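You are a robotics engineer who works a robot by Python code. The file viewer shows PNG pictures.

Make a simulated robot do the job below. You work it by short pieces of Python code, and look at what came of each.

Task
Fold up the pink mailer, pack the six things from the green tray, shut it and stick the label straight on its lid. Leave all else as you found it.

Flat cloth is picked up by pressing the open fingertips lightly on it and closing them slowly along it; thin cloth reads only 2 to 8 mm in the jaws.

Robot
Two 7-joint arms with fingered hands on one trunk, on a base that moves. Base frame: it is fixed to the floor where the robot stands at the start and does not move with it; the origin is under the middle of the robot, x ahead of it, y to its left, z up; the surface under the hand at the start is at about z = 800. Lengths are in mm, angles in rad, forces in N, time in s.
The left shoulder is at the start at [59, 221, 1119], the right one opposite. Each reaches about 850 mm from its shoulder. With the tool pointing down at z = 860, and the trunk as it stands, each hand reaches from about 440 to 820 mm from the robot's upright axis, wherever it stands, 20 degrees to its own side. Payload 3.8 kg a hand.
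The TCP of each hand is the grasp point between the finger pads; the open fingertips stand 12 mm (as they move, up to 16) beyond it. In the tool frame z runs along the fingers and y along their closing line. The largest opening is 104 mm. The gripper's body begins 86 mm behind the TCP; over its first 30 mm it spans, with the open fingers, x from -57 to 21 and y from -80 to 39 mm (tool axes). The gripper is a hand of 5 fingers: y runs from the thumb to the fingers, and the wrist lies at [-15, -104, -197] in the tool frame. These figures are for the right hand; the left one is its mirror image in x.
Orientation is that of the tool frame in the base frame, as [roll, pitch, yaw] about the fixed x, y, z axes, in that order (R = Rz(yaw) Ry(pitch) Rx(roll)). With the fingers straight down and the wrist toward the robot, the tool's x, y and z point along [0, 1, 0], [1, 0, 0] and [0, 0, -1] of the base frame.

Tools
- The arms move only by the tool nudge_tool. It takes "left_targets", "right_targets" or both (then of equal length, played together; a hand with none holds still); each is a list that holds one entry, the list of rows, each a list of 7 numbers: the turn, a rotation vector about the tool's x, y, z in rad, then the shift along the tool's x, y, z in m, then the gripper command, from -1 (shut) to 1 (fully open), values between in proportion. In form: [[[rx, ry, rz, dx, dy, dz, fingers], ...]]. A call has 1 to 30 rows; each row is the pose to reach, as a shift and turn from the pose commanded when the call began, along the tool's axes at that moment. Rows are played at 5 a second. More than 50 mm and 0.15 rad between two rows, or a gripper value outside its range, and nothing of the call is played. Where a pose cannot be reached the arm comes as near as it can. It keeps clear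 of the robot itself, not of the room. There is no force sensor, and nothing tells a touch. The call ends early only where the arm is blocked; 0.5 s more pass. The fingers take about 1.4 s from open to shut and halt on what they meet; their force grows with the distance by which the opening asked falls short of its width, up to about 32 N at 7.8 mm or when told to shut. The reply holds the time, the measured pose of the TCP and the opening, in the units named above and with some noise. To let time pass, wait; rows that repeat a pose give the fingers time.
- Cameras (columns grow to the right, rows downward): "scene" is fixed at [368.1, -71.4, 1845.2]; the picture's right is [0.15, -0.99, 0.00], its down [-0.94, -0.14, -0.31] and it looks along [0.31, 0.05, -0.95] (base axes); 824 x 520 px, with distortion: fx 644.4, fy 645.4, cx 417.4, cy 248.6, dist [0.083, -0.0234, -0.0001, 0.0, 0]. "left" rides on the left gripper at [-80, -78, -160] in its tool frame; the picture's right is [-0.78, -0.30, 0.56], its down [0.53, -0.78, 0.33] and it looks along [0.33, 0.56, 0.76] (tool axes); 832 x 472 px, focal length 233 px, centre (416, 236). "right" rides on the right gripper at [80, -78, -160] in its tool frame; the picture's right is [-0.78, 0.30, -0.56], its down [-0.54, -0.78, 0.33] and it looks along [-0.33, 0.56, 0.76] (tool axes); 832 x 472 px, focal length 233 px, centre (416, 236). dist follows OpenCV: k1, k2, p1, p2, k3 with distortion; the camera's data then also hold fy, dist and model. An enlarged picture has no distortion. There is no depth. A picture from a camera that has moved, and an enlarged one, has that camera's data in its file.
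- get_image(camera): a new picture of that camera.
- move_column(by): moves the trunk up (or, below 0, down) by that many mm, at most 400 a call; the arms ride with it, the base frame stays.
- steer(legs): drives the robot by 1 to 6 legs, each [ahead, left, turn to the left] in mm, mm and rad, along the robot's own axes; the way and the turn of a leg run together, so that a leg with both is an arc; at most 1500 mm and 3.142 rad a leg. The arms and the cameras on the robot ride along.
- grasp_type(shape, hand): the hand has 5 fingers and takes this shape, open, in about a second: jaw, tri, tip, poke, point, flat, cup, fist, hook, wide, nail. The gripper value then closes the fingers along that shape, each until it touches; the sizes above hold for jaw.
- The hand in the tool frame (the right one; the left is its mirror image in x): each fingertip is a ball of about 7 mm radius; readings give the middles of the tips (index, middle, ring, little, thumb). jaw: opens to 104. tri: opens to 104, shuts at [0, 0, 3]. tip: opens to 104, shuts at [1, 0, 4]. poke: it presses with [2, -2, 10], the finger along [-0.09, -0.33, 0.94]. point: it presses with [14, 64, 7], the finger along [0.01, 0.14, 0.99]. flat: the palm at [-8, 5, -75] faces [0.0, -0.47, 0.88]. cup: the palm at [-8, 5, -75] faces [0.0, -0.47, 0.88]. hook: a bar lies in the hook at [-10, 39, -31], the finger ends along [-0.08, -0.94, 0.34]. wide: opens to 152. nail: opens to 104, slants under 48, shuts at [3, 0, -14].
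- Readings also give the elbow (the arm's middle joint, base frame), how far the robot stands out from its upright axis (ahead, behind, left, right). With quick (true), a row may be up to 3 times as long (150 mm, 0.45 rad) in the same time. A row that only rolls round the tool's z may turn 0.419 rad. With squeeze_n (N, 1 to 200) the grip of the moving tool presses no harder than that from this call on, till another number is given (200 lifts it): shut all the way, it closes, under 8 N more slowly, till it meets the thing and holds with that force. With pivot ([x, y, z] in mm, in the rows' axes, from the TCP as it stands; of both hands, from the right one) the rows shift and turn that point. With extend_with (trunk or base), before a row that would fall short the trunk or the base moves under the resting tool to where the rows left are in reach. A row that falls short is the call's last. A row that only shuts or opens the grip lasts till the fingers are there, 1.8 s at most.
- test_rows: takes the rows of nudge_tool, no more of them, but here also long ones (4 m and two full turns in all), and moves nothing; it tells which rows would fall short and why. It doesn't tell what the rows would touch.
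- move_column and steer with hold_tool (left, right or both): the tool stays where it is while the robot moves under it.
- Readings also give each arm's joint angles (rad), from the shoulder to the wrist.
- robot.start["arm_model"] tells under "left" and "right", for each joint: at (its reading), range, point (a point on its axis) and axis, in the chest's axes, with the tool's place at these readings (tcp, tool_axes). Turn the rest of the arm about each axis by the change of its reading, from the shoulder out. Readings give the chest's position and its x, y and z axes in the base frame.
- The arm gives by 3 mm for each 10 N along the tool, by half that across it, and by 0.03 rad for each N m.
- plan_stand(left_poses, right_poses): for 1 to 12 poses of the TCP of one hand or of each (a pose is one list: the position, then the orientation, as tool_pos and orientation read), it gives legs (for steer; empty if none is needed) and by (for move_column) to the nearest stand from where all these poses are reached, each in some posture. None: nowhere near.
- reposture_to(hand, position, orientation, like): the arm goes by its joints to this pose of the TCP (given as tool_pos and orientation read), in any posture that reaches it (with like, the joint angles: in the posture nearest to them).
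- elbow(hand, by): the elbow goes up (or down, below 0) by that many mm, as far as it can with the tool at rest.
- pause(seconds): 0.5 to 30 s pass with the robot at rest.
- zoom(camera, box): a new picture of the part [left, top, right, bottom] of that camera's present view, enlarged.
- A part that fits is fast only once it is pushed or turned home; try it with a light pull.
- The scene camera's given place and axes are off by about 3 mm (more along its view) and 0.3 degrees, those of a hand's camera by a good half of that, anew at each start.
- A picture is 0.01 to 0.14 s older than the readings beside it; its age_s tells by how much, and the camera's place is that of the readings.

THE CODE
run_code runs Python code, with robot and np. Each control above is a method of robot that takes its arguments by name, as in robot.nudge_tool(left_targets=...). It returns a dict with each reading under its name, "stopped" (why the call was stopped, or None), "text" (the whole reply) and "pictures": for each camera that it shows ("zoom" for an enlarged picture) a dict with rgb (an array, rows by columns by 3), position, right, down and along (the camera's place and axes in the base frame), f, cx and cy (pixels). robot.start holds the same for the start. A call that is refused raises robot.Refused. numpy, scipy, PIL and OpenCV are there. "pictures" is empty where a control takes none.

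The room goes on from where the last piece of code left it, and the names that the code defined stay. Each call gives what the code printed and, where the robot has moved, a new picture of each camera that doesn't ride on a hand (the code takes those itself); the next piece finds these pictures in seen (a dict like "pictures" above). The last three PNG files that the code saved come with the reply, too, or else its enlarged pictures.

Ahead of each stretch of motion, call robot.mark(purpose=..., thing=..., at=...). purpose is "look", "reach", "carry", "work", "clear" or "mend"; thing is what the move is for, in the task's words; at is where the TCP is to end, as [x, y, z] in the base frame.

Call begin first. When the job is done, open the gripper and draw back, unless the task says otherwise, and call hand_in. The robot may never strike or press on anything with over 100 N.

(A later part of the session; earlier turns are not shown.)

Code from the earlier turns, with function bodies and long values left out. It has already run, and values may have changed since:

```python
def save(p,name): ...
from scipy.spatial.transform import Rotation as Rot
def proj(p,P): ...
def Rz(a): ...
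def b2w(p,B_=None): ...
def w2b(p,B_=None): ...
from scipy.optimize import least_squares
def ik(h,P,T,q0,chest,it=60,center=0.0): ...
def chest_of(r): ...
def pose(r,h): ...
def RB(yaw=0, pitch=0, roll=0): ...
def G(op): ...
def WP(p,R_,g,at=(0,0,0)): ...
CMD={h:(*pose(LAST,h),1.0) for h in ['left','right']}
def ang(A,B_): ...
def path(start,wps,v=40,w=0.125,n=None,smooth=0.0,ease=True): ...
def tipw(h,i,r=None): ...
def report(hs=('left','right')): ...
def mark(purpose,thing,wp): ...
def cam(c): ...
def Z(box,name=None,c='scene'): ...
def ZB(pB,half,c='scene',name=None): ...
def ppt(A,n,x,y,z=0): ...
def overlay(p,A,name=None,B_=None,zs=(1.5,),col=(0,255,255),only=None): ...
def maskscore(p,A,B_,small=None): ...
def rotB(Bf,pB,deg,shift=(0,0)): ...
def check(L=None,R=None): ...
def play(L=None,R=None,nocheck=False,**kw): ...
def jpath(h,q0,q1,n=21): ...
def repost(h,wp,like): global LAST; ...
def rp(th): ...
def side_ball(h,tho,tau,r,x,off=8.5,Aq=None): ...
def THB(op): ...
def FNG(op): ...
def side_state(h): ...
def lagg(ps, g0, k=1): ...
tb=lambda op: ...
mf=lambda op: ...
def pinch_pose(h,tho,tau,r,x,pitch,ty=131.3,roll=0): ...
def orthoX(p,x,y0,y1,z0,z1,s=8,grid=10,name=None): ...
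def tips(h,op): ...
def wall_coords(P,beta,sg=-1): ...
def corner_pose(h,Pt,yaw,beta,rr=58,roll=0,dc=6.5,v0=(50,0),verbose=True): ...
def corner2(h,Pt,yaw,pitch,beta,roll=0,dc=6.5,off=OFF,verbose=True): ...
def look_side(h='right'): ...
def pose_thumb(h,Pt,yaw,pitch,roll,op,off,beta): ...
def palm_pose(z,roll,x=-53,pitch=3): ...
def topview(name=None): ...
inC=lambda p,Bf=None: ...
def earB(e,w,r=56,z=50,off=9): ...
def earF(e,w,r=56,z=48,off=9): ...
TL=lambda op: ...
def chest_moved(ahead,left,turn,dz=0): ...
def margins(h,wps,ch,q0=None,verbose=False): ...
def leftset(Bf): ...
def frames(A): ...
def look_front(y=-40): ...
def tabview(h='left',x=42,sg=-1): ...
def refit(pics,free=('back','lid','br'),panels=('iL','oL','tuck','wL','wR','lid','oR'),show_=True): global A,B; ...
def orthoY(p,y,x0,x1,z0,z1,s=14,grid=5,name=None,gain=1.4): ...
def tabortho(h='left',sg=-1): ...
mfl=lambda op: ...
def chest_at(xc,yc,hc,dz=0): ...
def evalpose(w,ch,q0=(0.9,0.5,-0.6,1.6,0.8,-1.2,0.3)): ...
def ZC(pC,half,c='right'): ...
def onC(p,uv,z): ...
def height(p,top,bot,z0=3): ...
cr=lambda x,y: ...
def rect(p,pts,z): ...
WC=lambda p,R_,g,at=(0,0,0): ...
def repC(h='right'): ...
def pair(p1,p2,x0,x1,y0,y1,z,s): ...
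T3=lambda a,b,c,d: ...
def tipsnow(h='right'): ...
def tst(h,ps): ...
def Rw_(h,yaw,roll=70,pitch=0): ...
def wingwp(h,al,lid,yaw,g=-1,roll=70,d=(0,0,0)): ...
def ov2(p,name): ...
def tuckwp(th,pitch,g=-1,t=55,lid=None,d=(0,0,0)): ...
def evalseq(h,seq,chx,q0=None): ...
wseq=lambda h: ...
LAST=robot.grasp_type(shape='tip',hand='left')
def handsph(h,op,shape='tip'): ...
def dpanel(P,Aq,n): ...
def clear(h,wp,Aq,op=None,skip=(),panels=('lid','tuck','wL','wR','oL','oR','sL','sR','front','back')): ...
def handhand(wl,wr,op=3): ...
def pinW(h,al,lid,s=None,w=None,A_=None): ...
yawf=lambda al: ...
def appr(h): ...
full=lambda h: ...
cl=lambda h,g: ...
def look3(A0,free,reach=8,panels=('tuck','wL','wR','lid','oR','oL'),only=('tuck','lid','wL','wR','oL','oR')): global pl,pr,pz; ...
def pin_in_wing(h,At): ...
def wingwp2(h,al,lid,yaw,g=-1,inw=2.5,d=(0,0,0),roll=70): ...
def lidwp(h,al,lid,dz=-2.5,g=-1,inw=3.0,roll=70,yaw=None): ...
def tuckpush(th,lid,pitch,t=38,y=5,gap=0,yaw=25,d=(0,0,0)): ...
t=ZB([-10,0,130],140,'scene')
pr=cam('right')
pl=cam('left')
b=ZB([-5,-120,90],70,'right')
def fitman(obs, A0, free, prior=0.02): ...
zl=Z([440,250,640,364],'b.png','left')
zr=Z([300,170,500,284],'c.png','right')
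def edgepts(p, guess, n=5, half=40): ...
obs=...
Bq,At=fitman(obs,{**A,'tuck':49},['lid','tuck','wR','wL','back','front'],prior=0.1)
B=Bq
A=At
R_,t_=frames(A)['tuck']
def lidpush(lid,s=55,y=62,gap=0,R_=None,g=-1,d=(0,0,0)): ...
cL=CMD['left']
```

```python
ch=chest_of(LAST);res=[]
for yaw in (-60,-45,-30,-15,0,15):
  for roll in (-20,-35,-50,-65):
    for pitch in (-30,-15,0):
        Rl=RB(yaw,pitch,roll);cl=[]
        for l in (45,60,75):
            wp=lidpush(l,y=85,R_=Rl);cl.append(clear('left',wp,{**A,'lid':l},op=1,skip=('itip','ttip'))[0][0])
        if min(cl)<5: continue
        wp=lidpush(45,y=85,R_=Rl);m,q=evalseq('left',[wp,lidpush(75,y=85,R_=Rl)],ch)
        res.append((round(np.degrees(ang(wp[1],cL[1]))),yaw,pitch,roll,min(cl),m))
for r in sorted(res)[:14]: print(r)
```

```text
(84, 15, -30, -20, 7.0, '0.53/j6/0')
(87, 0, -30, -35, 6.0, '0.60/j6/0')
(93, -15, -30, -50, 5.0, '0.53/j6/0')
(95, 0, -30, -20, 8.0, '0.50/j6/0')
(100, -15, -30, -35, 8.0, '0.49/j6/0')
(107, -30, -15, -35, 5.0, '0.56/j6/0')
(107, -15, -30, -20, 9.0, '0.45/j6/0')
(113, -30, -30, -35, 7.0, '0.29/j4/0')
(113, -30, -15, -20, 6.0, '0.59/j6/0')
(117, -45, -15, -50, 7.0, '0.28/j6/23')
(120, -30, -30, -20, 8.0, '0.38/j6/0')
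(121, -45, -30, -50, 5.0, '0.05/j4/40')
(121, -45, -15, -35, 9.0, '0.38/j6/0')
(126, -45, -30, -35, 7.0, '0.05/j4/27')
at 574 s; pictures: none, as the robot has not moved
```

```python
RL=RB(0,-30,-25)
def lidpush(lid,s=55,y=85,gap=0,d=(0,0,0),R_=None):
    R_=RL if R_ is None else R_;Rf,tf=frames({**A,'lid':lid})['lid'];n=-Rf[:,2]
    balls=[(np.array([-1.0,6.8,4.0]),7.0),(np.array([-0.5,-7.8,2.7]),7.7)]
    off=max(r-(R_@b_)@n for b_,r in balls)
    p=ppt({**A,'lid':lid},'lid',157.5+s,y,-(1.25+gap))+n*off
    return WP(p+np.array(d,float),R_,-1)
DR=np.array([-1.5,-0.5,-0.7])
wt=tuckpush(56,45.2,34,y=8,d=DR)
mark('reach','tuck flap',wt)
play(R=path(CMD['right'],[wt],n=2),quiet=True)
cL=CMD['left'];RzB=Rz(B['a'])
w=[(cL[0]+RzB@np.array([-42,5,4.]),cL[1],G(26)),WP([-78,165,135],Rw_('left',-56,60),G(26)),WP([-20,180,185],RB(22,-12,-42),G(8)),lidpush(45.2,gap=30,d=(0,35,0)),lidpush(45.2,gap=14,d=(0,4,0)),lidpush(45.2,gap=4)]
ps=path((cL[0],cL[1],G(26)),w,v=32,w=0.12,smooth=0.35);print(len(ps))
Aq={**A,'tuck':56}
print([(clear('left',p_,Aq)[0],handhand(p_,CMD['right'])[0]) for p_ in ps])
print(tst('left',ps+[lidpush(75)]))
```

```text
NOTE ["right joints allow a turn about the tool's z of: [1.047, -0.873]"]
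18
[((5.0, 'ttip', 'wL'), 58), ((15.0, 'ttip', 'wL'), 60), ((24.0, 'ttip', 'wL'), 79), ((37.0, 'ttip', 'wL'), 106), ((41.0, 'ttip', 'wL'), 126), ((42.0, 'ttip', 'wL'), 145), ((44.0, 'ttip', 'wL'), 154), ((46.0, 'ttip', 'wL'), 158), ((49.0, 'ttip', 'wL'), 162), ((51.0, 'ttip', 'wL'), 166), ((45.0, 'ttip', 'wL'), 166), ((35.0, 'ttip', 'lid'), 165), ((27.0, 'ttip', 'lid'), 166), ((23.0, 'ttip', 'lid'), 169), ((25.0, 'ttip', 'lid'), 175), ((25.0, 'ttip', 'lid'), 174), ((11.0, 'ttip', 'lid'), 155), ((4.0, 'ttip', 'lid'), 149)]
every row is in reach
at 575 s; pictures: scene
```

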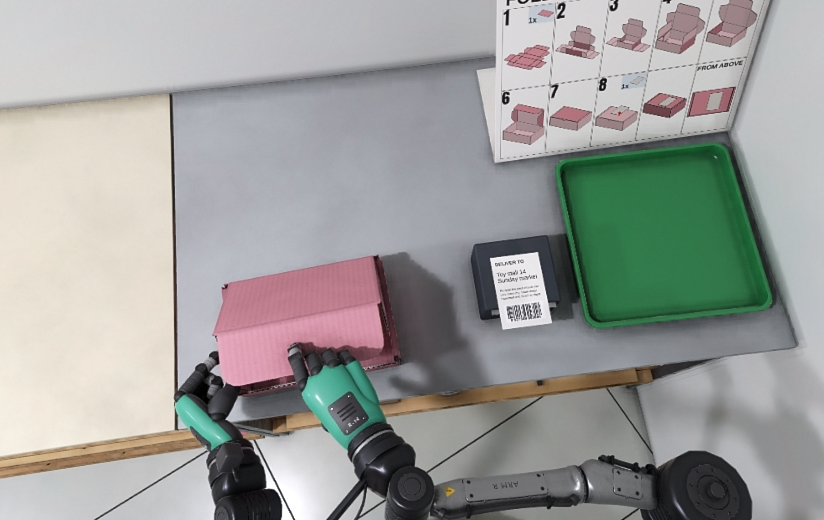

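```python
mark('reach','lid',ps[-1])
play(L=[(cL[0],cL[1],G(26))],quiet=True)
play(L=ps)
report(['right'])
t=ZB([-10,0,130],140,'scene');overlay(t,Aq,'a.png',only=('tuck','lid','back','oL','oR','front'),zs=(0,))
pr=cam('right');pl=cam('left')
overlay(pr,Aq,'c.png',only=('tuck','lid','front','wL','wR'),zs=(0,));overlay(pl,Aq,'b.png',only=('tuck','lid','front','back'),zs=(0,));
```

```text
NOTE ["left joints allow a turn about the tool's z of: [2.618, -1.222]"]
NOTE ["left joints allow a turn about the tool's z of: [0.873, -0.698]"]
left tcpB [ 60.9  85.1 131.1] err [-0.2  0.1 -1.3] rot [-0.1  0.  -0.2] open 0.0 
   index [-2.1, 3.6, 4.3] [ 62.5  81.4 126.7] thumb [1.2, -5.2, 2.9] [ 54.8  85.  131. ] 
   q [1.379, 0.356, -0.623, 0.92, 1.042, -1.653, 0.604] elbowB [-251.3  257.5  243.4]
right tcpB [-90.8  -8.1 177.1] err [ 1.3  0.5 -1.2] rot [-0.2 -0.2  0.1] open 69.8 
   index [-0.2, 41.8, 4.1] [-57.3   7.5 197.2] thumb [0.3, -42.8, 3.3] [-121.2  -22.2  150.4] 
   q [1.368, 0.656, -1.342, 2.238, 0.222, -1.133, 1.196] elbowB [-325.9 -425.2  232.7]
at 581 s; pictures: scene, a.png, c.png, b.png
```

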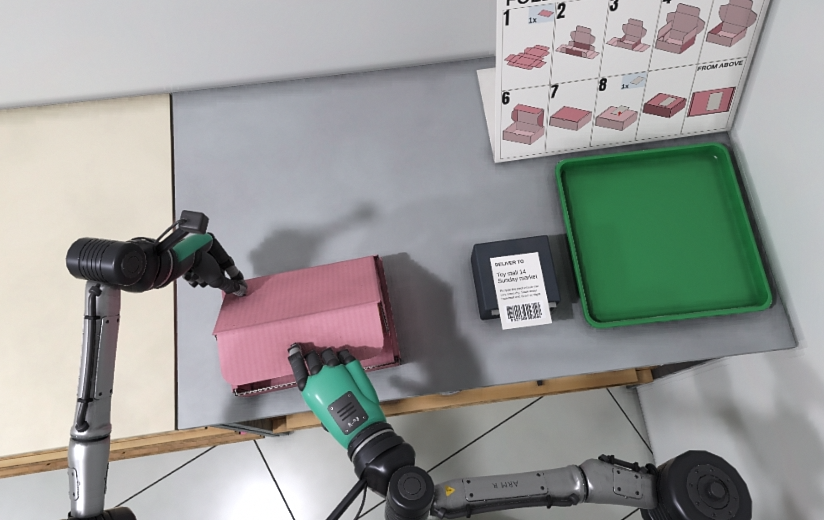

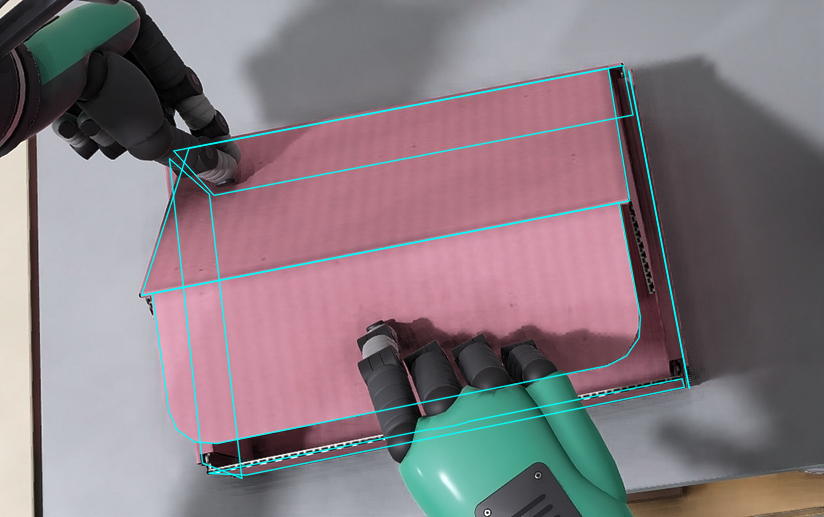

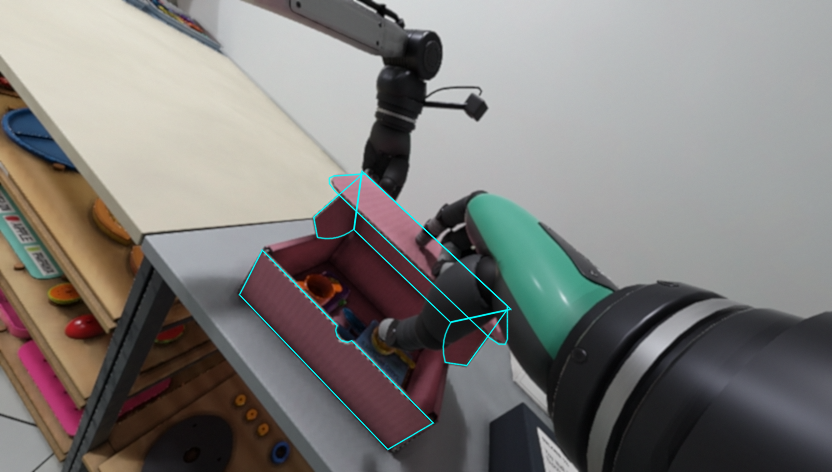

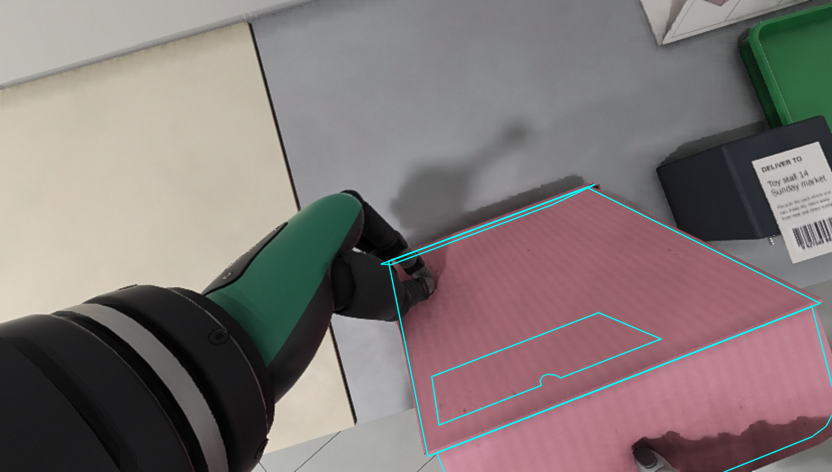

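```python
def lidpush(lid,s=55,y=85,gap=0,d=(0,0,0),R_=None):
    R_=RL if R_ is None else R_;Rf,tf=frames({**A,'lid':lid})['lid'];n=-Rf[:,2]
    balls=[(np.array([-2.1,3.6,4.3]),7.0),(np.array([1.2,-5.2,2.9]),7.7)]
    off=max(r-(R_@b_)@n for b_,r in balls)
    p=ppt({**A,'lid':lid},'lid',157.5+s,y,-(1.25+gap))+n*off
    return WP(p+np.array(d,float),R_,-1)
Rf,tf=frames(A)['lid'];print([((w2b(tipw('left',i))-tf)@Rf-[157.5,0,0]).round(1) for i in (0,4)])
seq=[(58,46,34),(64,48,36),(73,51,38),(83,54.5,41),(92,57.5,43),(98,60,44.5),(101,61.5,45)]
Lp=[lidpush(l,gap=g_,d=(0,0,0.5)) for (_,l,_),g_ in zip(seq,[2,0.5,0,0,0,0,0])]
Rp_=[tuckpush(th,l,pi,y=8,d=DR+np.array([2.0,0,0])*(th-56)/45) for th,l,pi in seq]
mark('work','lid and tuck flap',tuckpush(101,75,45))
play(L=Lp,R=Rp_)
Aq={**A,'tuck':101,'lid':61.5}
t=ZB([-10,0,110],140,'scene');overlay(t,Aq,'a.png',only=('tuck','lid','back','oL','oR','front'),zs=(0,))
pr=cam('right');pl=cam('left');zr=ZB([-75,60,100],130,'right')
overlay(zr,Aq,'c.png',only=('tuck','lid','front','wL','wR'),zs=(0,));save(zr,'b.png')
```

```text
[array([ 49.9,  81.4, -14.8]), array([ 58.1,  85. , -11.9])]
NOTE ["left joints allow a turn about the tool's z of: [1.047, -0.873]", "right joints allow a turn about the tool's z of: [1.92, -3.316]"]
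left tcpB [ 44.4  83.3 119.1] err [-0.  -1.7 -0.7] rot [-0.2 -0.  -0.2] open 0.0 
   index [-0.5, 4.3, 4.4] [ 46.2  81.  113.7] thumb [0.1, -4.9, 2.6] [ 39.   82.3 119.5] 
   q [1.293, 0.401, -0.609, 1.056, 1.051, -1.658, 0.653] elbowB [-259.8  268.   223. ]
right tcpB [-99.9  -6.  102.6] err [-2.7  0.7  0.3] rot [ 0.1 -0.3  0.1] open 68.1 
   index [0.9, 41.9, 3.6] [-71.3   8.4 129.8] thumb [0.3, -42.8, 3.3] [-125.1  -17.5   69.9] 
   q [1.087, 0.688, -1.457, 2.187, -0.405, -0.974, 1.438] elbowB [-366.8 -431.8  174.3]
at 583 s; pictures: scene, a.png, c.png, b.png
```

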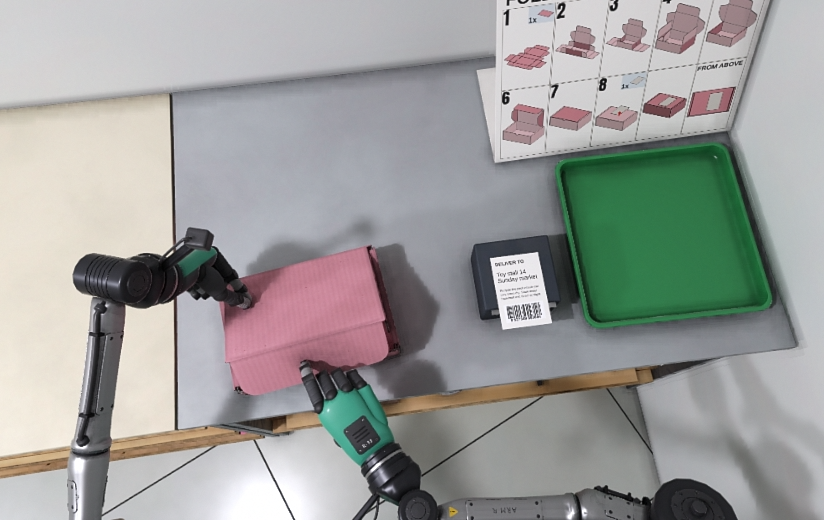

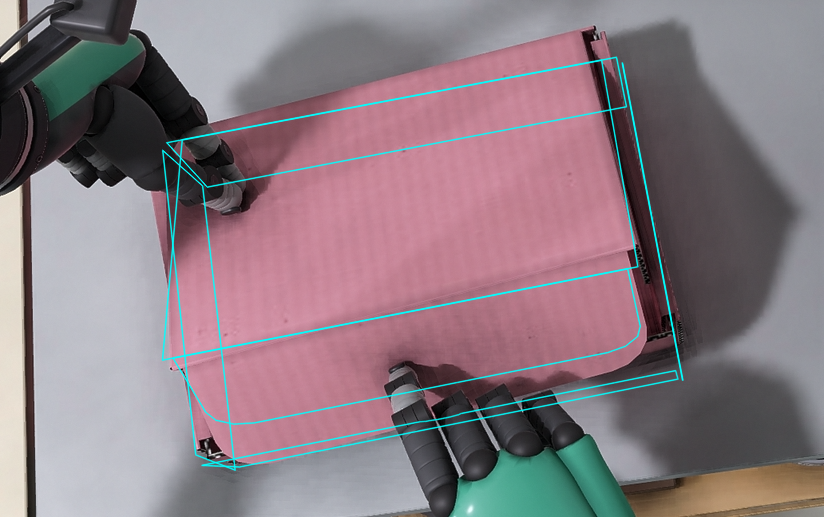

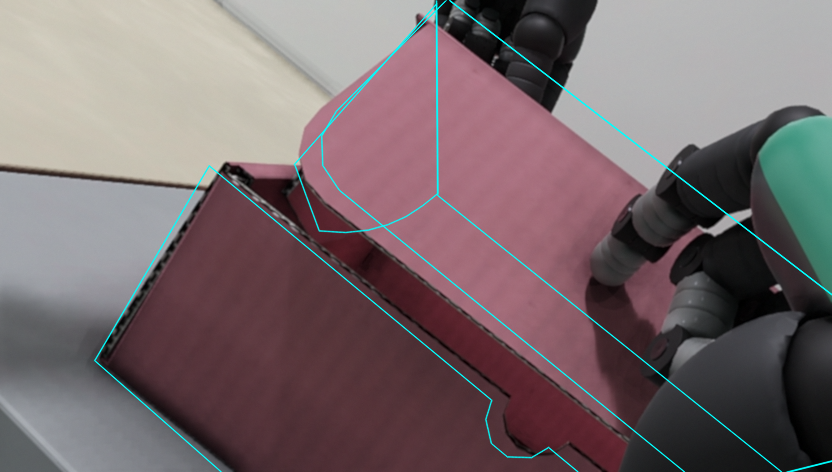

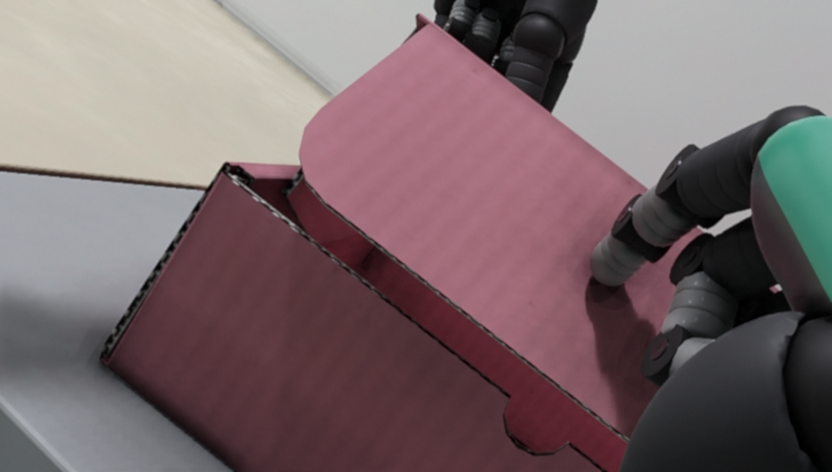

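```python
obs=[(t,(595,28),'back',157.5,-120.8,0),(t,(171,369),'lid',312.8,113.5,0),(t,(637,247),'lid',312.8,-113.5,0),(t,(604,33),'oR',80.5,-201.8,-1),
     (t,(300,100),'back',157.5,60,-1.2,(0,5)),(t,(300,449),'tuck',384.7,50,0,(0,5)),(t,(570,382),'tuck',384.7,-70,0,(0,5)),
     (zr,(226,166),'front',-157.8,120.8,0),(zr,(104,360),'front',-79.3,122,-1),(zr,(509,398),'front',-157.8,10.5,0),(zr,(420,17),'lid',312.8,113.5,0),(zr,(500,345),'tuck',384.7,10,0,(0,5)),(zr,(370,242),'tuck',384.7,60,0,(0,5)),(zr,(200,452),'front',-79.3,60,-1,(0,5))]
Bq,At=fitman(obs,{**A,'tuck':80,'lid':66},['lid','tuck','back','front'],prior=0.05)
overlay(t,At,'a.png',B_=Bq,only=('tuck','lid','back','oL','oR','front'),zs=(0,));overlay(zr,At,'c.png',B_=Bq,only=('tuck','lid','front','wL'),zs=(0,));overlay(pl,At,'b.png',B_=Bq,only=('tuck','lid','front','back'),zs=(0,))
print('hinge',ppt(At,'lid',157.5,0).round(1),'front top',ppt(At,'front',-157.8,50).round(1),'tip',ppt(At,'tuck',384.7,0).round(1),'phi',180-At['back']-At['lid'])
Rf,tf=frames(At)['lid'];print([((w2b(tipw('left',i),Bq)-tf)@Rf-[157.5,0,0]).round(1) for i in (0,4)])
Rf,tf=frames(At)['tuck'];print(((w2b(tipw('right',0),Bq)-tf)@Rf-[312.8,0,0]).round(1))
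```

```text
shift [9.7 2.2] angle 23.18 {'lid': np.float64(67.0), 'tuck': np.float64(79.3), 'back': np.float64(85.5), 'front': np.float64(86.1)} res [ 0.5  0.  -0.3 -0.4  0.2 -0.1  0.2  0.9  0.   1.  -1.2 -0.2  1.9 -0.8  0.9  0.2 -0.3 -1.6 -0.3 -0.3 -0.1 -2.4]
hinge [85.5  0.  79.5] front top [-84.7  50.   79.8] tip [-96.7   0.   94.8] phi 27.54754773921647
[array([55. , 76.3, -9.9]), array([ 64. ,  78.1, -11.7])]
[34.3 11.2 -8.9]
at 583 s; pictures: a.png, c.png, b.png
```

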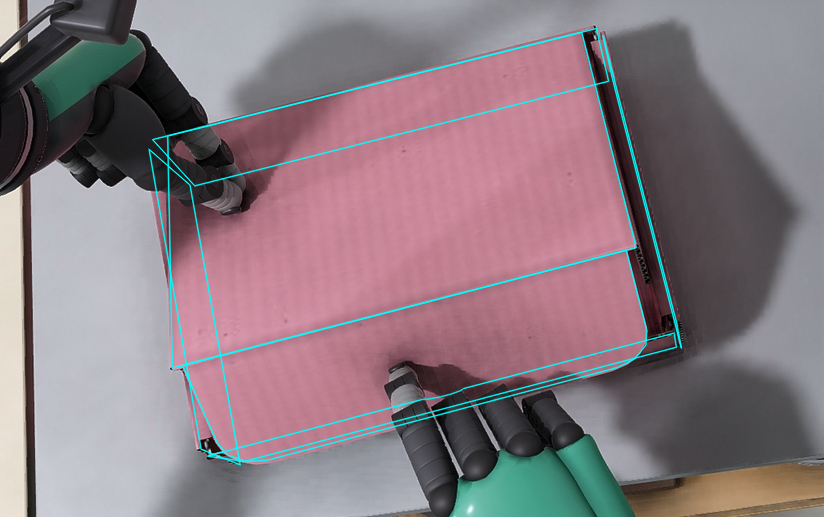

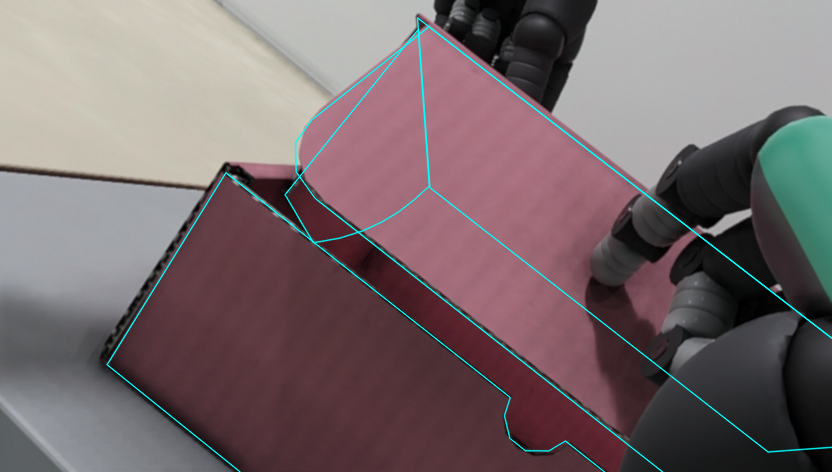

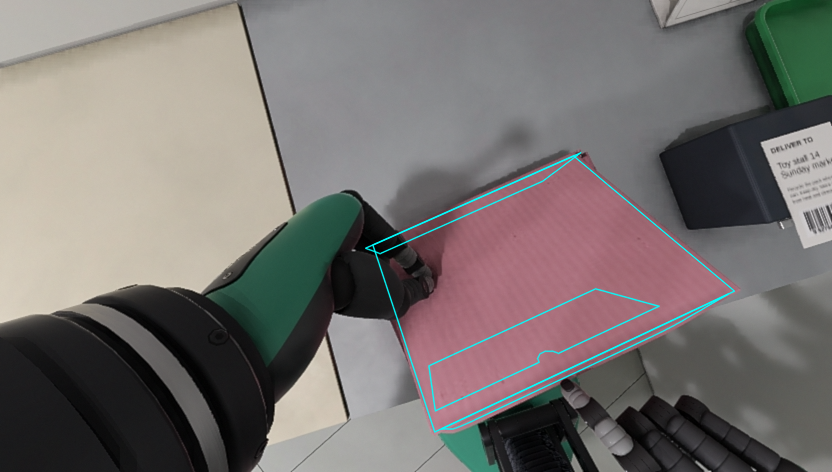

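```python
B=Bq;A=At;A['wL']=87.5;A['wR']=87.5
def stopwp(R_,y=15,z=60,gap=0,d=(0,0,0)):
    Rf,tf=frames(A)['back'];n=-Rf[:,2]
    balls=[(np.array([-1.3,4.0,4.3]),7.0),(np.array([0.6,-5.0,2.8]),7.7)]
    off=max(r-(R_@b_)@n for b_,r in balls)
    p=ppt(A,'back',79.3+z,y,-(1.25+gap))+n*off
    return WP(p+np.array(d,float),R_,-1)
ch=chest_of(LAST);res=[];cL=CMD['left']
for yaw in (-90,-75,-60,-45,-30,-15):
  for roll in (-10,-25,-40,-55):
    for pitch in (-30,-15,0,15):
        Rl=RB(yaw,pitch,roll);wp=stopwp(Rl,y=20);cl=clear('left',wp,A,op=0,skip=('itip','ttip'))[0]
        if cl[0]<3: continue
        m,q=evalseq('left',[stopwp(Rl,y=20,gap=15,d=(0,5,25)),wp],ch)
        if m.endswith('/0'): res.append((round(np.degrees(ang(wp[1],cL[1]))),yaw,pitch,roll,cl,m))
for r in sorted(res)[:14]: print(r)
```

```text
at 583 s; pictures: none, as the robot has not moved
```

```python
print(w2b(ik('left',cL[0],cL[1],LAST['left_joint angles'],ch)[3][1]).round(0))
for y in (20,60):
 for yaw,pitch,roll in [(-90,15,0),(-75,15,-10),(-60,15,-10),(-60,0,-10),(-45,0,-25),(-45,10,-25),(-30,0,-40),(-30,15,-55),(-15,0,-55),(-90,30,0),(-75,30,-10)]:
    Rl=RB(yaw,pitch,roll);wp=stopwp(Rl,y=y)
    m,q=evalseq('left',[stopwp(Rl,y=y,gap=15,d=(0,5,25)),wp],ch)
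    print(y,yaw,pitch,roll,round(np.degrees(ang(wp[1],cL[1]))),clear('left',wp,A,op=0,skip=('itip','ttip'))[:2],m)
```

```text
[-524.  217.  320.]
20 -90 15 0 101 [(-4.0, 'idip', 'back'), (-4.0, 'idip', 'lid')] 0.45/j4/31
20 -75 15 -10 86 [(-7.0, 'tip_', 'back'), (-4.0, 'tip_', 'lid')] 0.45/j4/25
20 -60 15 -10 74 [(-12.0, 'tip_', 'back'), (-8.0, 'tmid', 'lid')] 0.67/j4/0
20 -60 0 -10 68 [(-10.0, 'tip_', 'back'), (-10.0, 'tip_', 'lid')] 0.16/j4/0
20 -45 0 -25 51 [(-10.0, 'tip_', 'back'), (-9.0, 'tip_', 'lid')] 0.16/j4/9
20 -45 10 -25 57 [(-12.0, 'tip_', 'back'), (-7.0, 'tmid', 'lid')] 0.54/j4/0
20 -30 0 -40 40 [(-11.0, 'tip_', 'back'), (-7.0, 'tip_', 'lid')] 0.44/j4/0
20 -30 15 -55 58 [(-16.0, 'thenar', 'lid'), (-13.0, 'thenar', 'back')] 0.18/j4/7
20 -15 0 -55 42 [(-12.0, 'tmcp', 'lid'), (-10.0, 'thenar', 'lid')] 0.72/j2/0
20 -90 30 0 104 [(-4.0, 'idip', 'back'), (-4.0, 'idip', 'lid')] 0.05/j4/30
20 -75 30 -10 92 [(-9.0, 'tmid', 'back'), (-7.0, 'tip_', 'back')] 0.05/j4/16
60 -90 15 0 101 [(-4.0, 'idip', 'back'), (-4.0, 'idip', 'lid')] 0.45/j4/30
60 -75 15 -10 86 [(-7.0, 'tip_', 'back'), (-4.0, 'tip_', 'lid')] 0.40/j4/24
60 -60 15 -10 74 [(-12.0, 'tip_', 'back'), (-8.0, 'tmid', 'lid')] 0.68/j4/0
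60 -60 0 -10 68 [(-10.0, 'tip_', 'back'), (-10.0, 'tip_', 'lid')] 0.36/j4/0
60 -45 0 -25 51 [(-10.0, 'tip_', 'back'), (-9.0, 'tip_', 'lid')] 0.05/j4/6
60 -45 10 -25 57 [(-12.0, 'tip_', 'back'), (-7.0, 'tmid', 'lid')] 0.55/j4/0
60 -30 0 -40 40 [(-11.0, 'tip_', 'back'), (-7.0, 'tip_', 'lid')] 0.44/j4/0
60 -30 15 -55 58 [(-13.0, 'tmcp', 'oL'), (-12.0, 'tmcp', 'back')] 0.05/j4/9
60 -15 0 -55 42 [(-11.0, 'tmcp', 'lid'), (-11.0, 'tmcp', 'wL')] 0.77/j2/0
60 -90 30 0 104 [(-4.0, 'idip', 'back'), (-4.0, 'idip', 'lid')] 0.10/j4/30
60 -75 30 -10 92 [(-9.0, 'tmid', 'back'), (-7.0, 'tip_', 'back')] 0.05/j4/17
at 583 s; pictures: none, as the robot has not moved
```

```python
def hookwp(R_,op,y=20,z=62,gap=0,d=(0,0,0)):
    p=ppt(A,'back',79.3+z,y,-(1.25+7+gap))
    return WP(p+np.array(d,float),R_,G(op),at=np.array([-0.5,op/2+7,4.0]))
res=[]
for op in (50,75,100):
 for yaw in (-30,-15,0,15):
  for roll in (-25,-40,-55,-70):
    for pitch in (-60,-50,-40):
        Rl=RB(yaw,pitch,roll);wp=hookwp(Rl,op,y=25);cl=clear('left',wp,A,skip=('itip',))[0]
        if cl[0]<4: continue
        wr=w2b(wp[0]+wp[1]@np.array([15,-104,-197.]));dist=np.linalg.norm(wr-[-524,217,320])
        if dist<615: res.append((round(np.degrees(ang(wp[1],cL[1]))),op,yaw,pitch,roll,cl,round(dist)))
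for r in sorted(res)[:14]:
    wp=hookwp(RB(r[2],r[3],r[4]),r[1],y=25);print(r,evalseq('left',[wp],ch)[0],tst('left',[wp])[:60])
```

```text
(11, 100, 0, -40, -25, (5.0, 'ttip', 'lid'), 613) 0.45/j6/0 every row is in reach
at 583 s; pictures: scene
```

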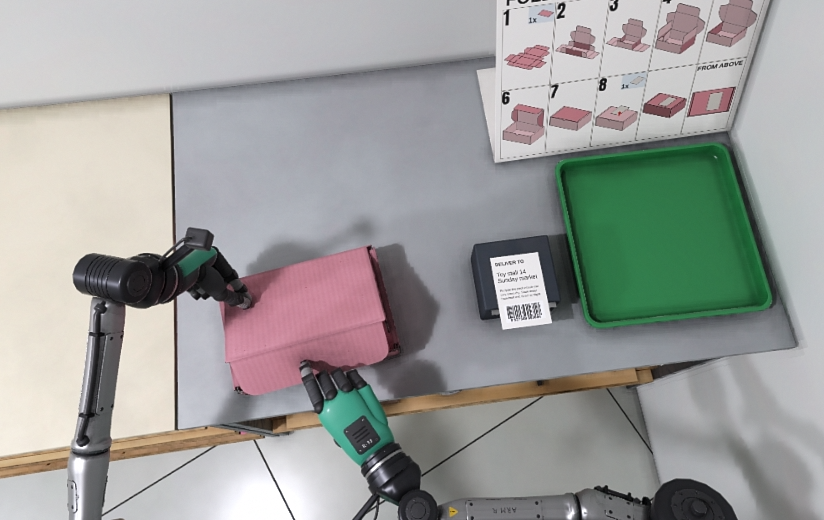

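```python
RH=RB(0,-41,-25)
def hookwp(R_,op=104,y=22,z=63,gap=0,d=(0,0,0)):
    p=ppt(A,'back',79.3+z,y,-(1.25+7+gap))
    return WP(p+np.array(d,float),R_,G(op),at=np.array([-0.3,58.5,2.0]))
RzB=Rz(B['a'])
w=[(cL[0]+RzB@np.array([8,-8,18.]),cL[1],G(20)),hookwp(RB(0,-37,-25),gap=14,d=(0,14,36)),hookwp(RH,gap=11,d=(0,0,6)),hookwp(RH,gap=5)]
ps=path(cL,w,v=16,smooth=0.3);ps+=[ps[-1]];print(len(ps))
print([clear('left',p_,A)[0] for p_ in ps]);print(tst('left',ps))
mark('mend','mailer',ps[-1])
play(L=ps)
print(tipsnow('left')[0][[0,4]].round(1))
pl=cam('left');overlay(pl,A,'b.png',only=('tuck','lid','front','back'),zs=(0,))
t=ZB([10,0,100],140,'scene');overlay(t,A,'a.png',only=('tuck','lid','back','oL','oR','front'),zs=(0,));
```

```text
12
[(7.0, 'itip', 'lid'), (19.0, 'itip', 'lid'), (22.0, 'itip', 'lid'), (21.0, 'itip', 'lid'), (20.0, 'itip', 'lid'), (19.0, 'itip', 'lid'), (18.0, 'itip', 'back'), (15.0, 'itip', 'back'), (10.0, 'itip', 'back'), (7.0, 'itip', 'back'), (4.0, 'itip', 'back'), (4.0, 'itip', 'back')]
every row is in reach
NOTE ["left joints allow a turn about the tool's z of: [0.698, 0.0]"]
left tcpB [ 54.9  24.5 103.3] err [0.4 1.4 0.4] rot [-0.1  0.   0.1] open 103.8 
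   index [-0.3, 60.8, 1.3] [100.1  23.6  62.6] thumb [0.2, -58.8, 1.7] [  9.5  24.  140.7] 
   q [1.534, 0.105, -0.653, 0.429, 1.004, -1.62, 0.588] elbowB [-231.1  195.   284.4]
[[ -0.7  62.3   1.8]
 [ -1.9 -58.1   2.3]]
at 587 s; pictures: scene, b.png, a.png
```

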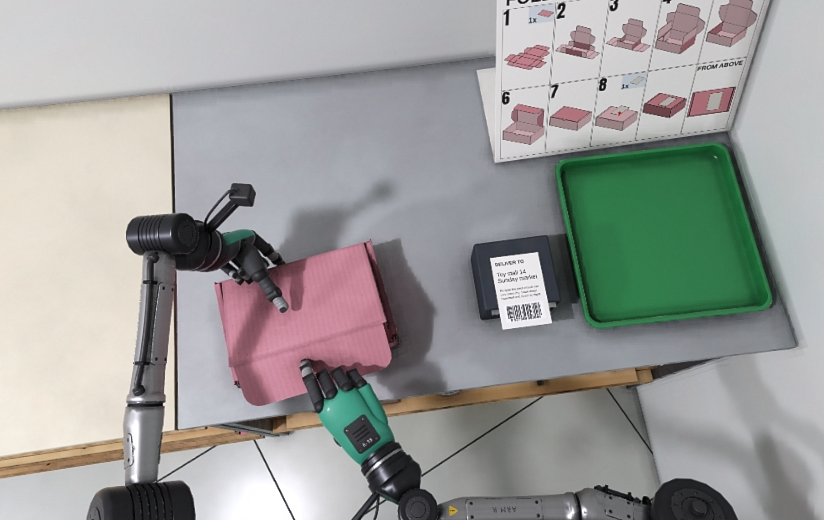

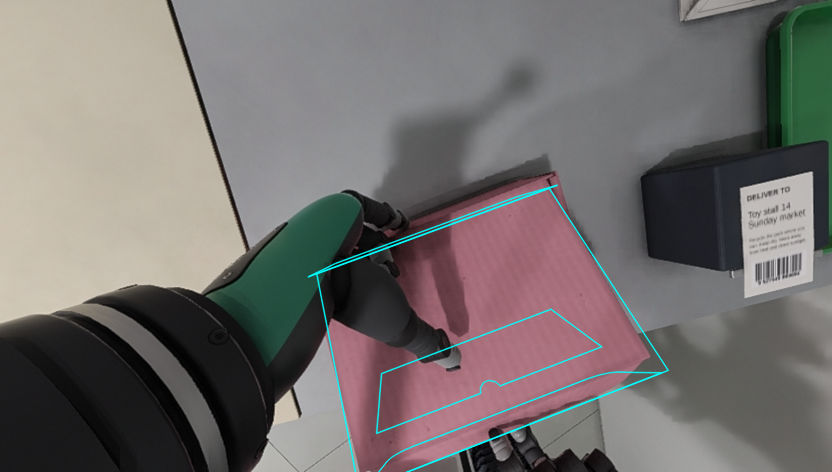

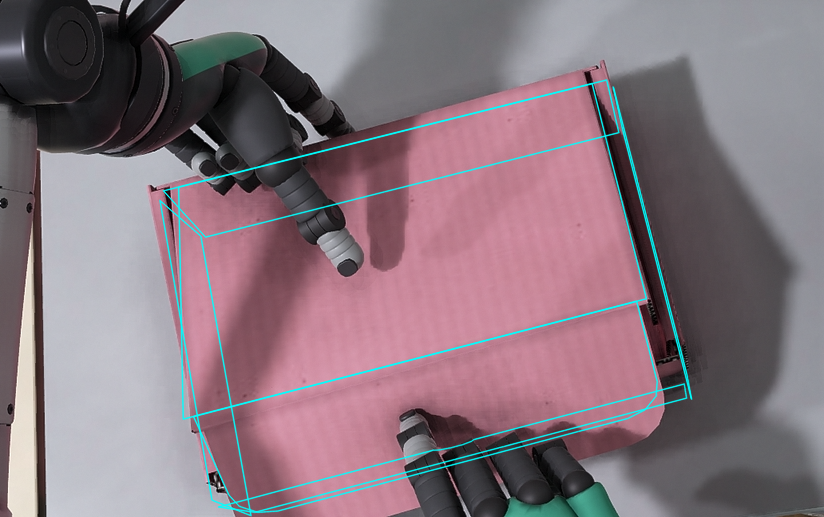

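```python
t=ZB([0,0,100],150,'scene');save(t,'a.png')
pr=cam('right');zr=ZB([-75,50,90],170,'right');save(zr,'c.png')
zl=ZB([90,-40,70],190,'left');save(zl,'b.png')
report(['right'])
```

```text
right tcpB [-108.6   -0.6  102. ] err [-1.3  1.7 -0.3] rot [ 0.  -0.2  0.2] open 69.4 
   index [0.1, 41.1, 4.3] [-78.9  11.3 128.1] thumb [0.3, -42.8, 3.3] [-134.5  -10.6   69.3] 
   q [1.087, 0.688, -1.457, 2.185, -0.401, -0.974, 1.438] elbowB [-398.6 -407.2  172.5]
at 591 s; pictures: a.png, c.png, b.png
```

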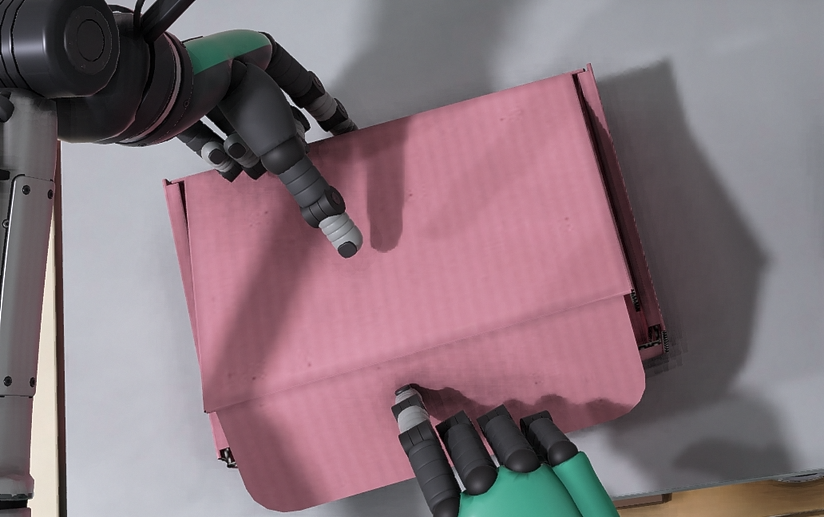

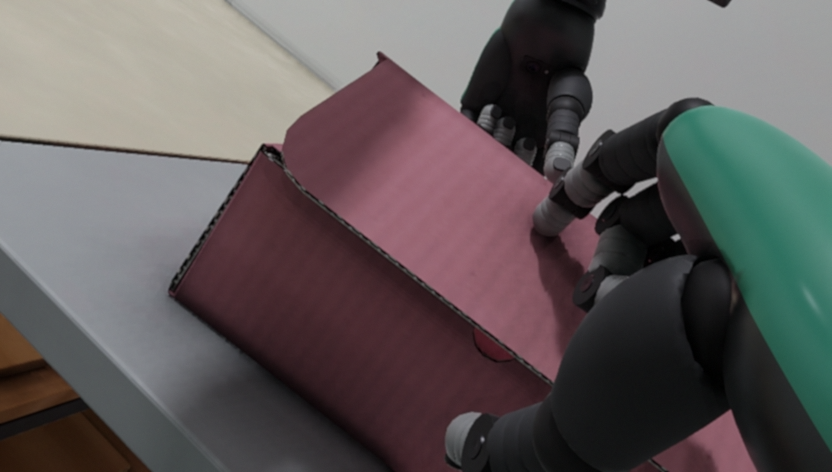

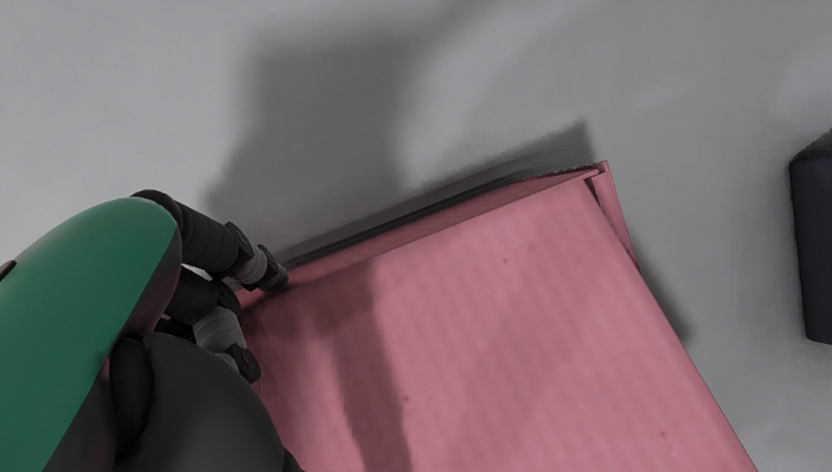

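```python
obs=[(t,(584,69),'back',157.5,-120.8,0),(t,(590,65),'oR',80.5,-201.8,-1),(t,(165,181),'oL',80.5,201.8,-1),(t,(205,412),'lid',312.8,113.5,0),(t,(634,290),'lid',312.8,-113.5,0),
     (t,(450,104),'back',157.5,-50,-1.2,(0,5)),(t,(350,496),'tuck',384.7,50,0,(0,5)),(t,(600,424),'tuck',384.7,-70,0,(0,5)),(t,(650,345),'front',-157.8,-115,0,(0,5)),
     (zr,(265,147),'front',-157.8,120.8,0),(zr,(171,293),'front',-79.3,122,-1),(zr,(380,54),'lid',312.8,113.5,0),(zr,(450,305),'tuck',384.7,30,0,(0,5)),(zr,(350,228),'tuck',384.7,70,0,(0,5)),(zr,(330,418),'front',-79.3,40,-1,(0,5)),
     (zl,(606,162),'oR',80.5,-201.8,-1),(zl,(597,172),'back',157.5,-120.8,0)]
Bq,At=fitman(obs,{**A,'tuck':58,'lid':66,'back':90},['lid','tuck','back','front'],prior=0.03)
overlay(t,At,'a.png',B_=Bq,only=('tuck','lid','back','oL','oR','front'),zs=(0,));overlay(zr,At,'c.png',B_=Bq,only=('tuck','lid','front','wL'),zs=(0,));overlay(zl,At,'b.png',B_=Bq,only=('tuck','lid','oR','back'),zs=(0,))
def state(Bq,At):
    print('hinge',ppt(At,'lid',157.5,0).round(1),'front top',ppt(At,'front',-157.8,50).round(1),'tip',ppt(At,'tuck',384.7,0).round(1),'phi',round(180-At['back']-At['lid'],1))
    Rf,tf=frames(At)['back'];print('L index on back',((w2b(tipw('left',0),Bq)-tf)@Rf-[79.3,0,0]).round(1))
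    Rf,tf=frames(At)['lid'];print('L thumb on lid',((w2b(tipw('left',4),Bq)-tf)@Rf-[157.5,0,0]).round(1))
    Rf,tf=frames(At)['tuck'];print('R index on tuck',((w2b(tipw('right',0),Bq)-tf)@Rf-[312.8,0,0]).round(1))
state(Bq,At)
```

```text
shift [8.1 0.3] angle 24.51 {'lid': np.float64(67.5), 'tuck': np.float64(61.2), 'back': np.float64(90.9), 'front': np.float64(85.0)} res [ 0.2  0.2 -0.5 -0.7  0.1 -0.8  0.3 -0.5 -0.4 -0.4  0.  -0.2 -0.6 -0.6 -0.8  2.2  0.1  0.9 -1.9  0.5 -0.3 -0.5  0.4 -0.3  1.5  0.8  0.9]
hinge [78.1  0.  79.7] front top [-86.1  50.   79.7] tip [-121.7    0.    91.1] phi 21.6
L index on back [ 60.9  21.2 -14.2]
L thumb on lid [ 93.3  23.6 -28.6]
R index on tuck [21.3 13.  -6.2]
at 591 s; pictures: a.png, c.png, b.png
```

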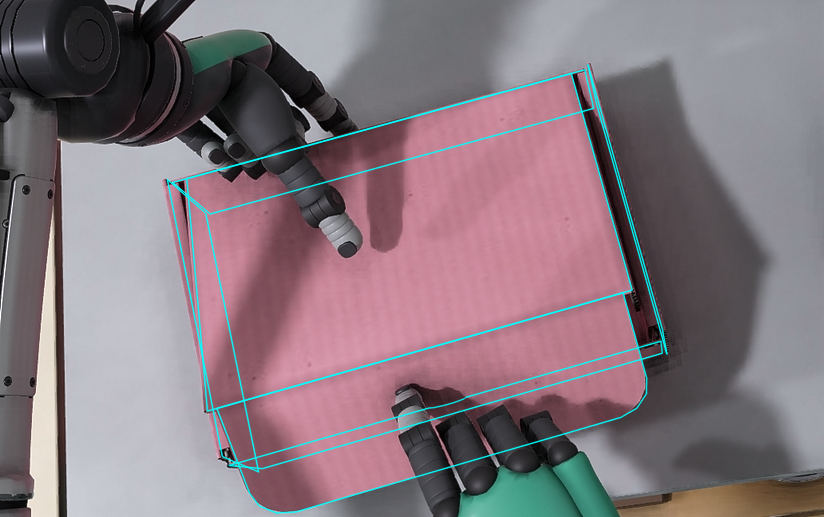

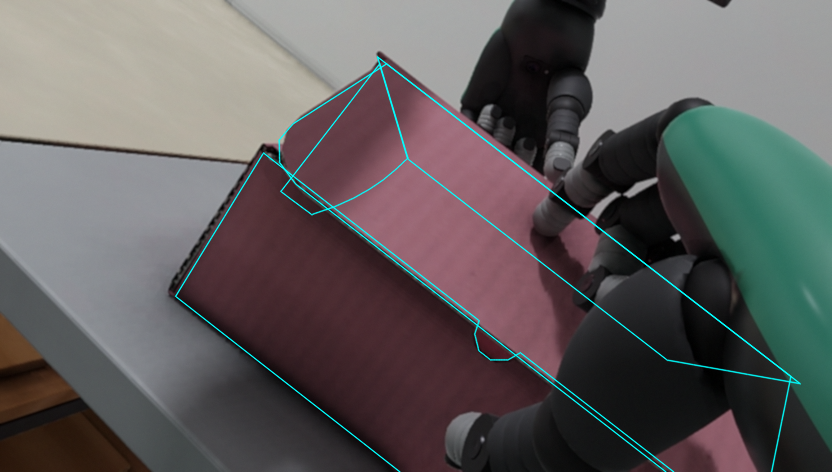

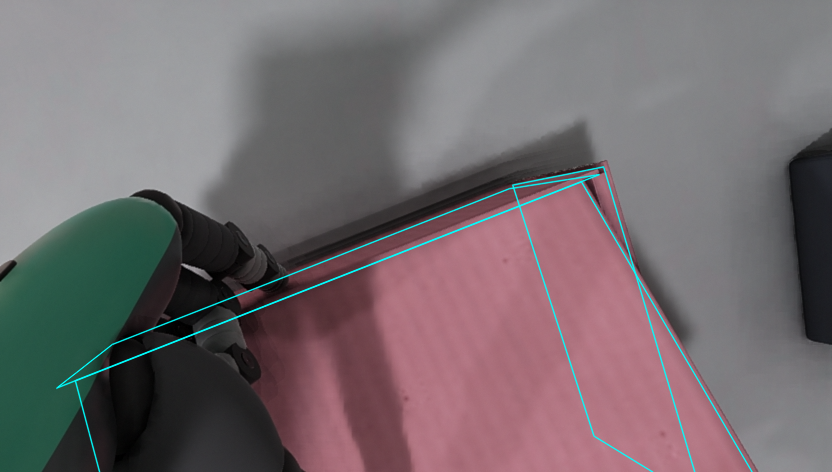

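```python
B=Bq;A=At;A['wL']=87.5;A['wR']=87.5
Lnow=(*pose(LAST,'left'),1.0)
for bk,ph in [(91,21.6),(91,30),(91,34),(86,30),(86,34)]:
    print(bk,ph,clear('left',Lnow,{**A,'back':bk,'lid':180-bk-ph}),[w2b(tipw('left',i)).round(0).tolist() for i in (1,2,3)] if ph==21.6 else '')
cR=CMD['right'];Rr=Rz(-B['a'])@cR[1];TT=np.array([0.3,-42.8,3.3])
print('thumb',w2b(tipw('right',4)).round(0),'index',w2b(tipw('right',0)).round(0))
for bk,ph,th in [(91,21.6,52),(90,26,48),(89,30,46),(88,35,45),(88,35,51)]:
    Aq={**A,'back':bk,'lid':180-bk-ph,'tuck':th};print(ph,th,'tip',ppt(Aq,'tuck',384.7,0).round(0),'under t=56',ppt(Aq,'tuck',312.8+56,-5,9).round(0))
```

```text
91 21.6 [(3.0, 'itip', 'back'), (12.0, 'curl', 'back'), (12.0, 'curl', 'lid')] [[71.0, 50.0, 134.0], [70.0, 68.0, 138.0], [69.0, 81.0, 139.0]]
91 30 [(3.0, 'itip', 'back'), (5.0, 'ttip', 'lid'), (10.0, 'curl', 'lid')] 
91 34 [(-2.0, 'ttip', 'lid'), (3.0, 'itip', 'back'), (8.0, 'curl', 'lid')] 
86 30 [(-2.0, 'itip', 'back'), (2.0, 'ttip', 'lid'), (6.0, 'idip', 'back')] 
86 34 [(-5.0, 'ttip', 'lid'), (-2.0, 'itip', 'back'), (4.0, 'curl', 'lid')] 
thumb [-143.   -8.   69.] index [-87.  13. 128.]
21.6 52 tip [-128.    0.  100.] under t=56 [-110.   -5.  101.]
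26 48 tip [-127.    0.  121.] under t=56 [-109.   -5.  118.]
30 46 tip [-123.    0.  138.] under t=56 [-105.   -5.  133.]
35 45 tip [-116.    0.  156.] under t=56 [-99.  -5. 150.]
35 51 tip [-114.    0.  149.] under t=56 [-97.  -5. 145.]
at 591 s; pictures: none, as the robot has not moved
```

```python
def thumbat(p): return WP(p,Rr,cR[2],at=TT)
w=[thumbat([-135,-8,78]),thumbat([-121,-8,87]),thumbat([-118,-8,106]),thumbat([-113,-8,126])]
ps=path(cR,w,v=11,smooth=0.3);print(len(ps))
mark('mend','lid',ps[-1])
play(R=ps)
t=ZB([0,0,100],150,'scene');save(t,'a.png')
zr=ZB([-75,50,110],170,'right');save(zr,'c.png')
Aq={**A,'back':89,'lid':60,'tuck':48}
overlay(t,Aq,'a.png',only=('tuck','lid','back','oL','oR','front'),zs=(0,));overlay(zr,Aq,'c.png',only=('tuck','lid','front','wL'),zs=(0,));save(zr,'b.png')
```

```text
8
NOTE ["right joints allow a turn about the tool's z of: [1.745, -3.316]"]
right tcpB [-86.3   1.  159.3] err [ 0.3 -0.3  0.7] rot [-0.   0.   0.1] open 71.5 
   index [0.0, 43.1, 4.3] [-54.9  12.6 186.7] thumb [0.3, -42.8, 3.3] [-112.7   -8.4  126.7] 
   q [1.232, 0.663, -1.386, 2.175, -0.166, -0.983, 1.344] elbowB [-392.9 -396.2  199.6]
at 595 s; pictures: scene, a.png, c.png, b.png
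```

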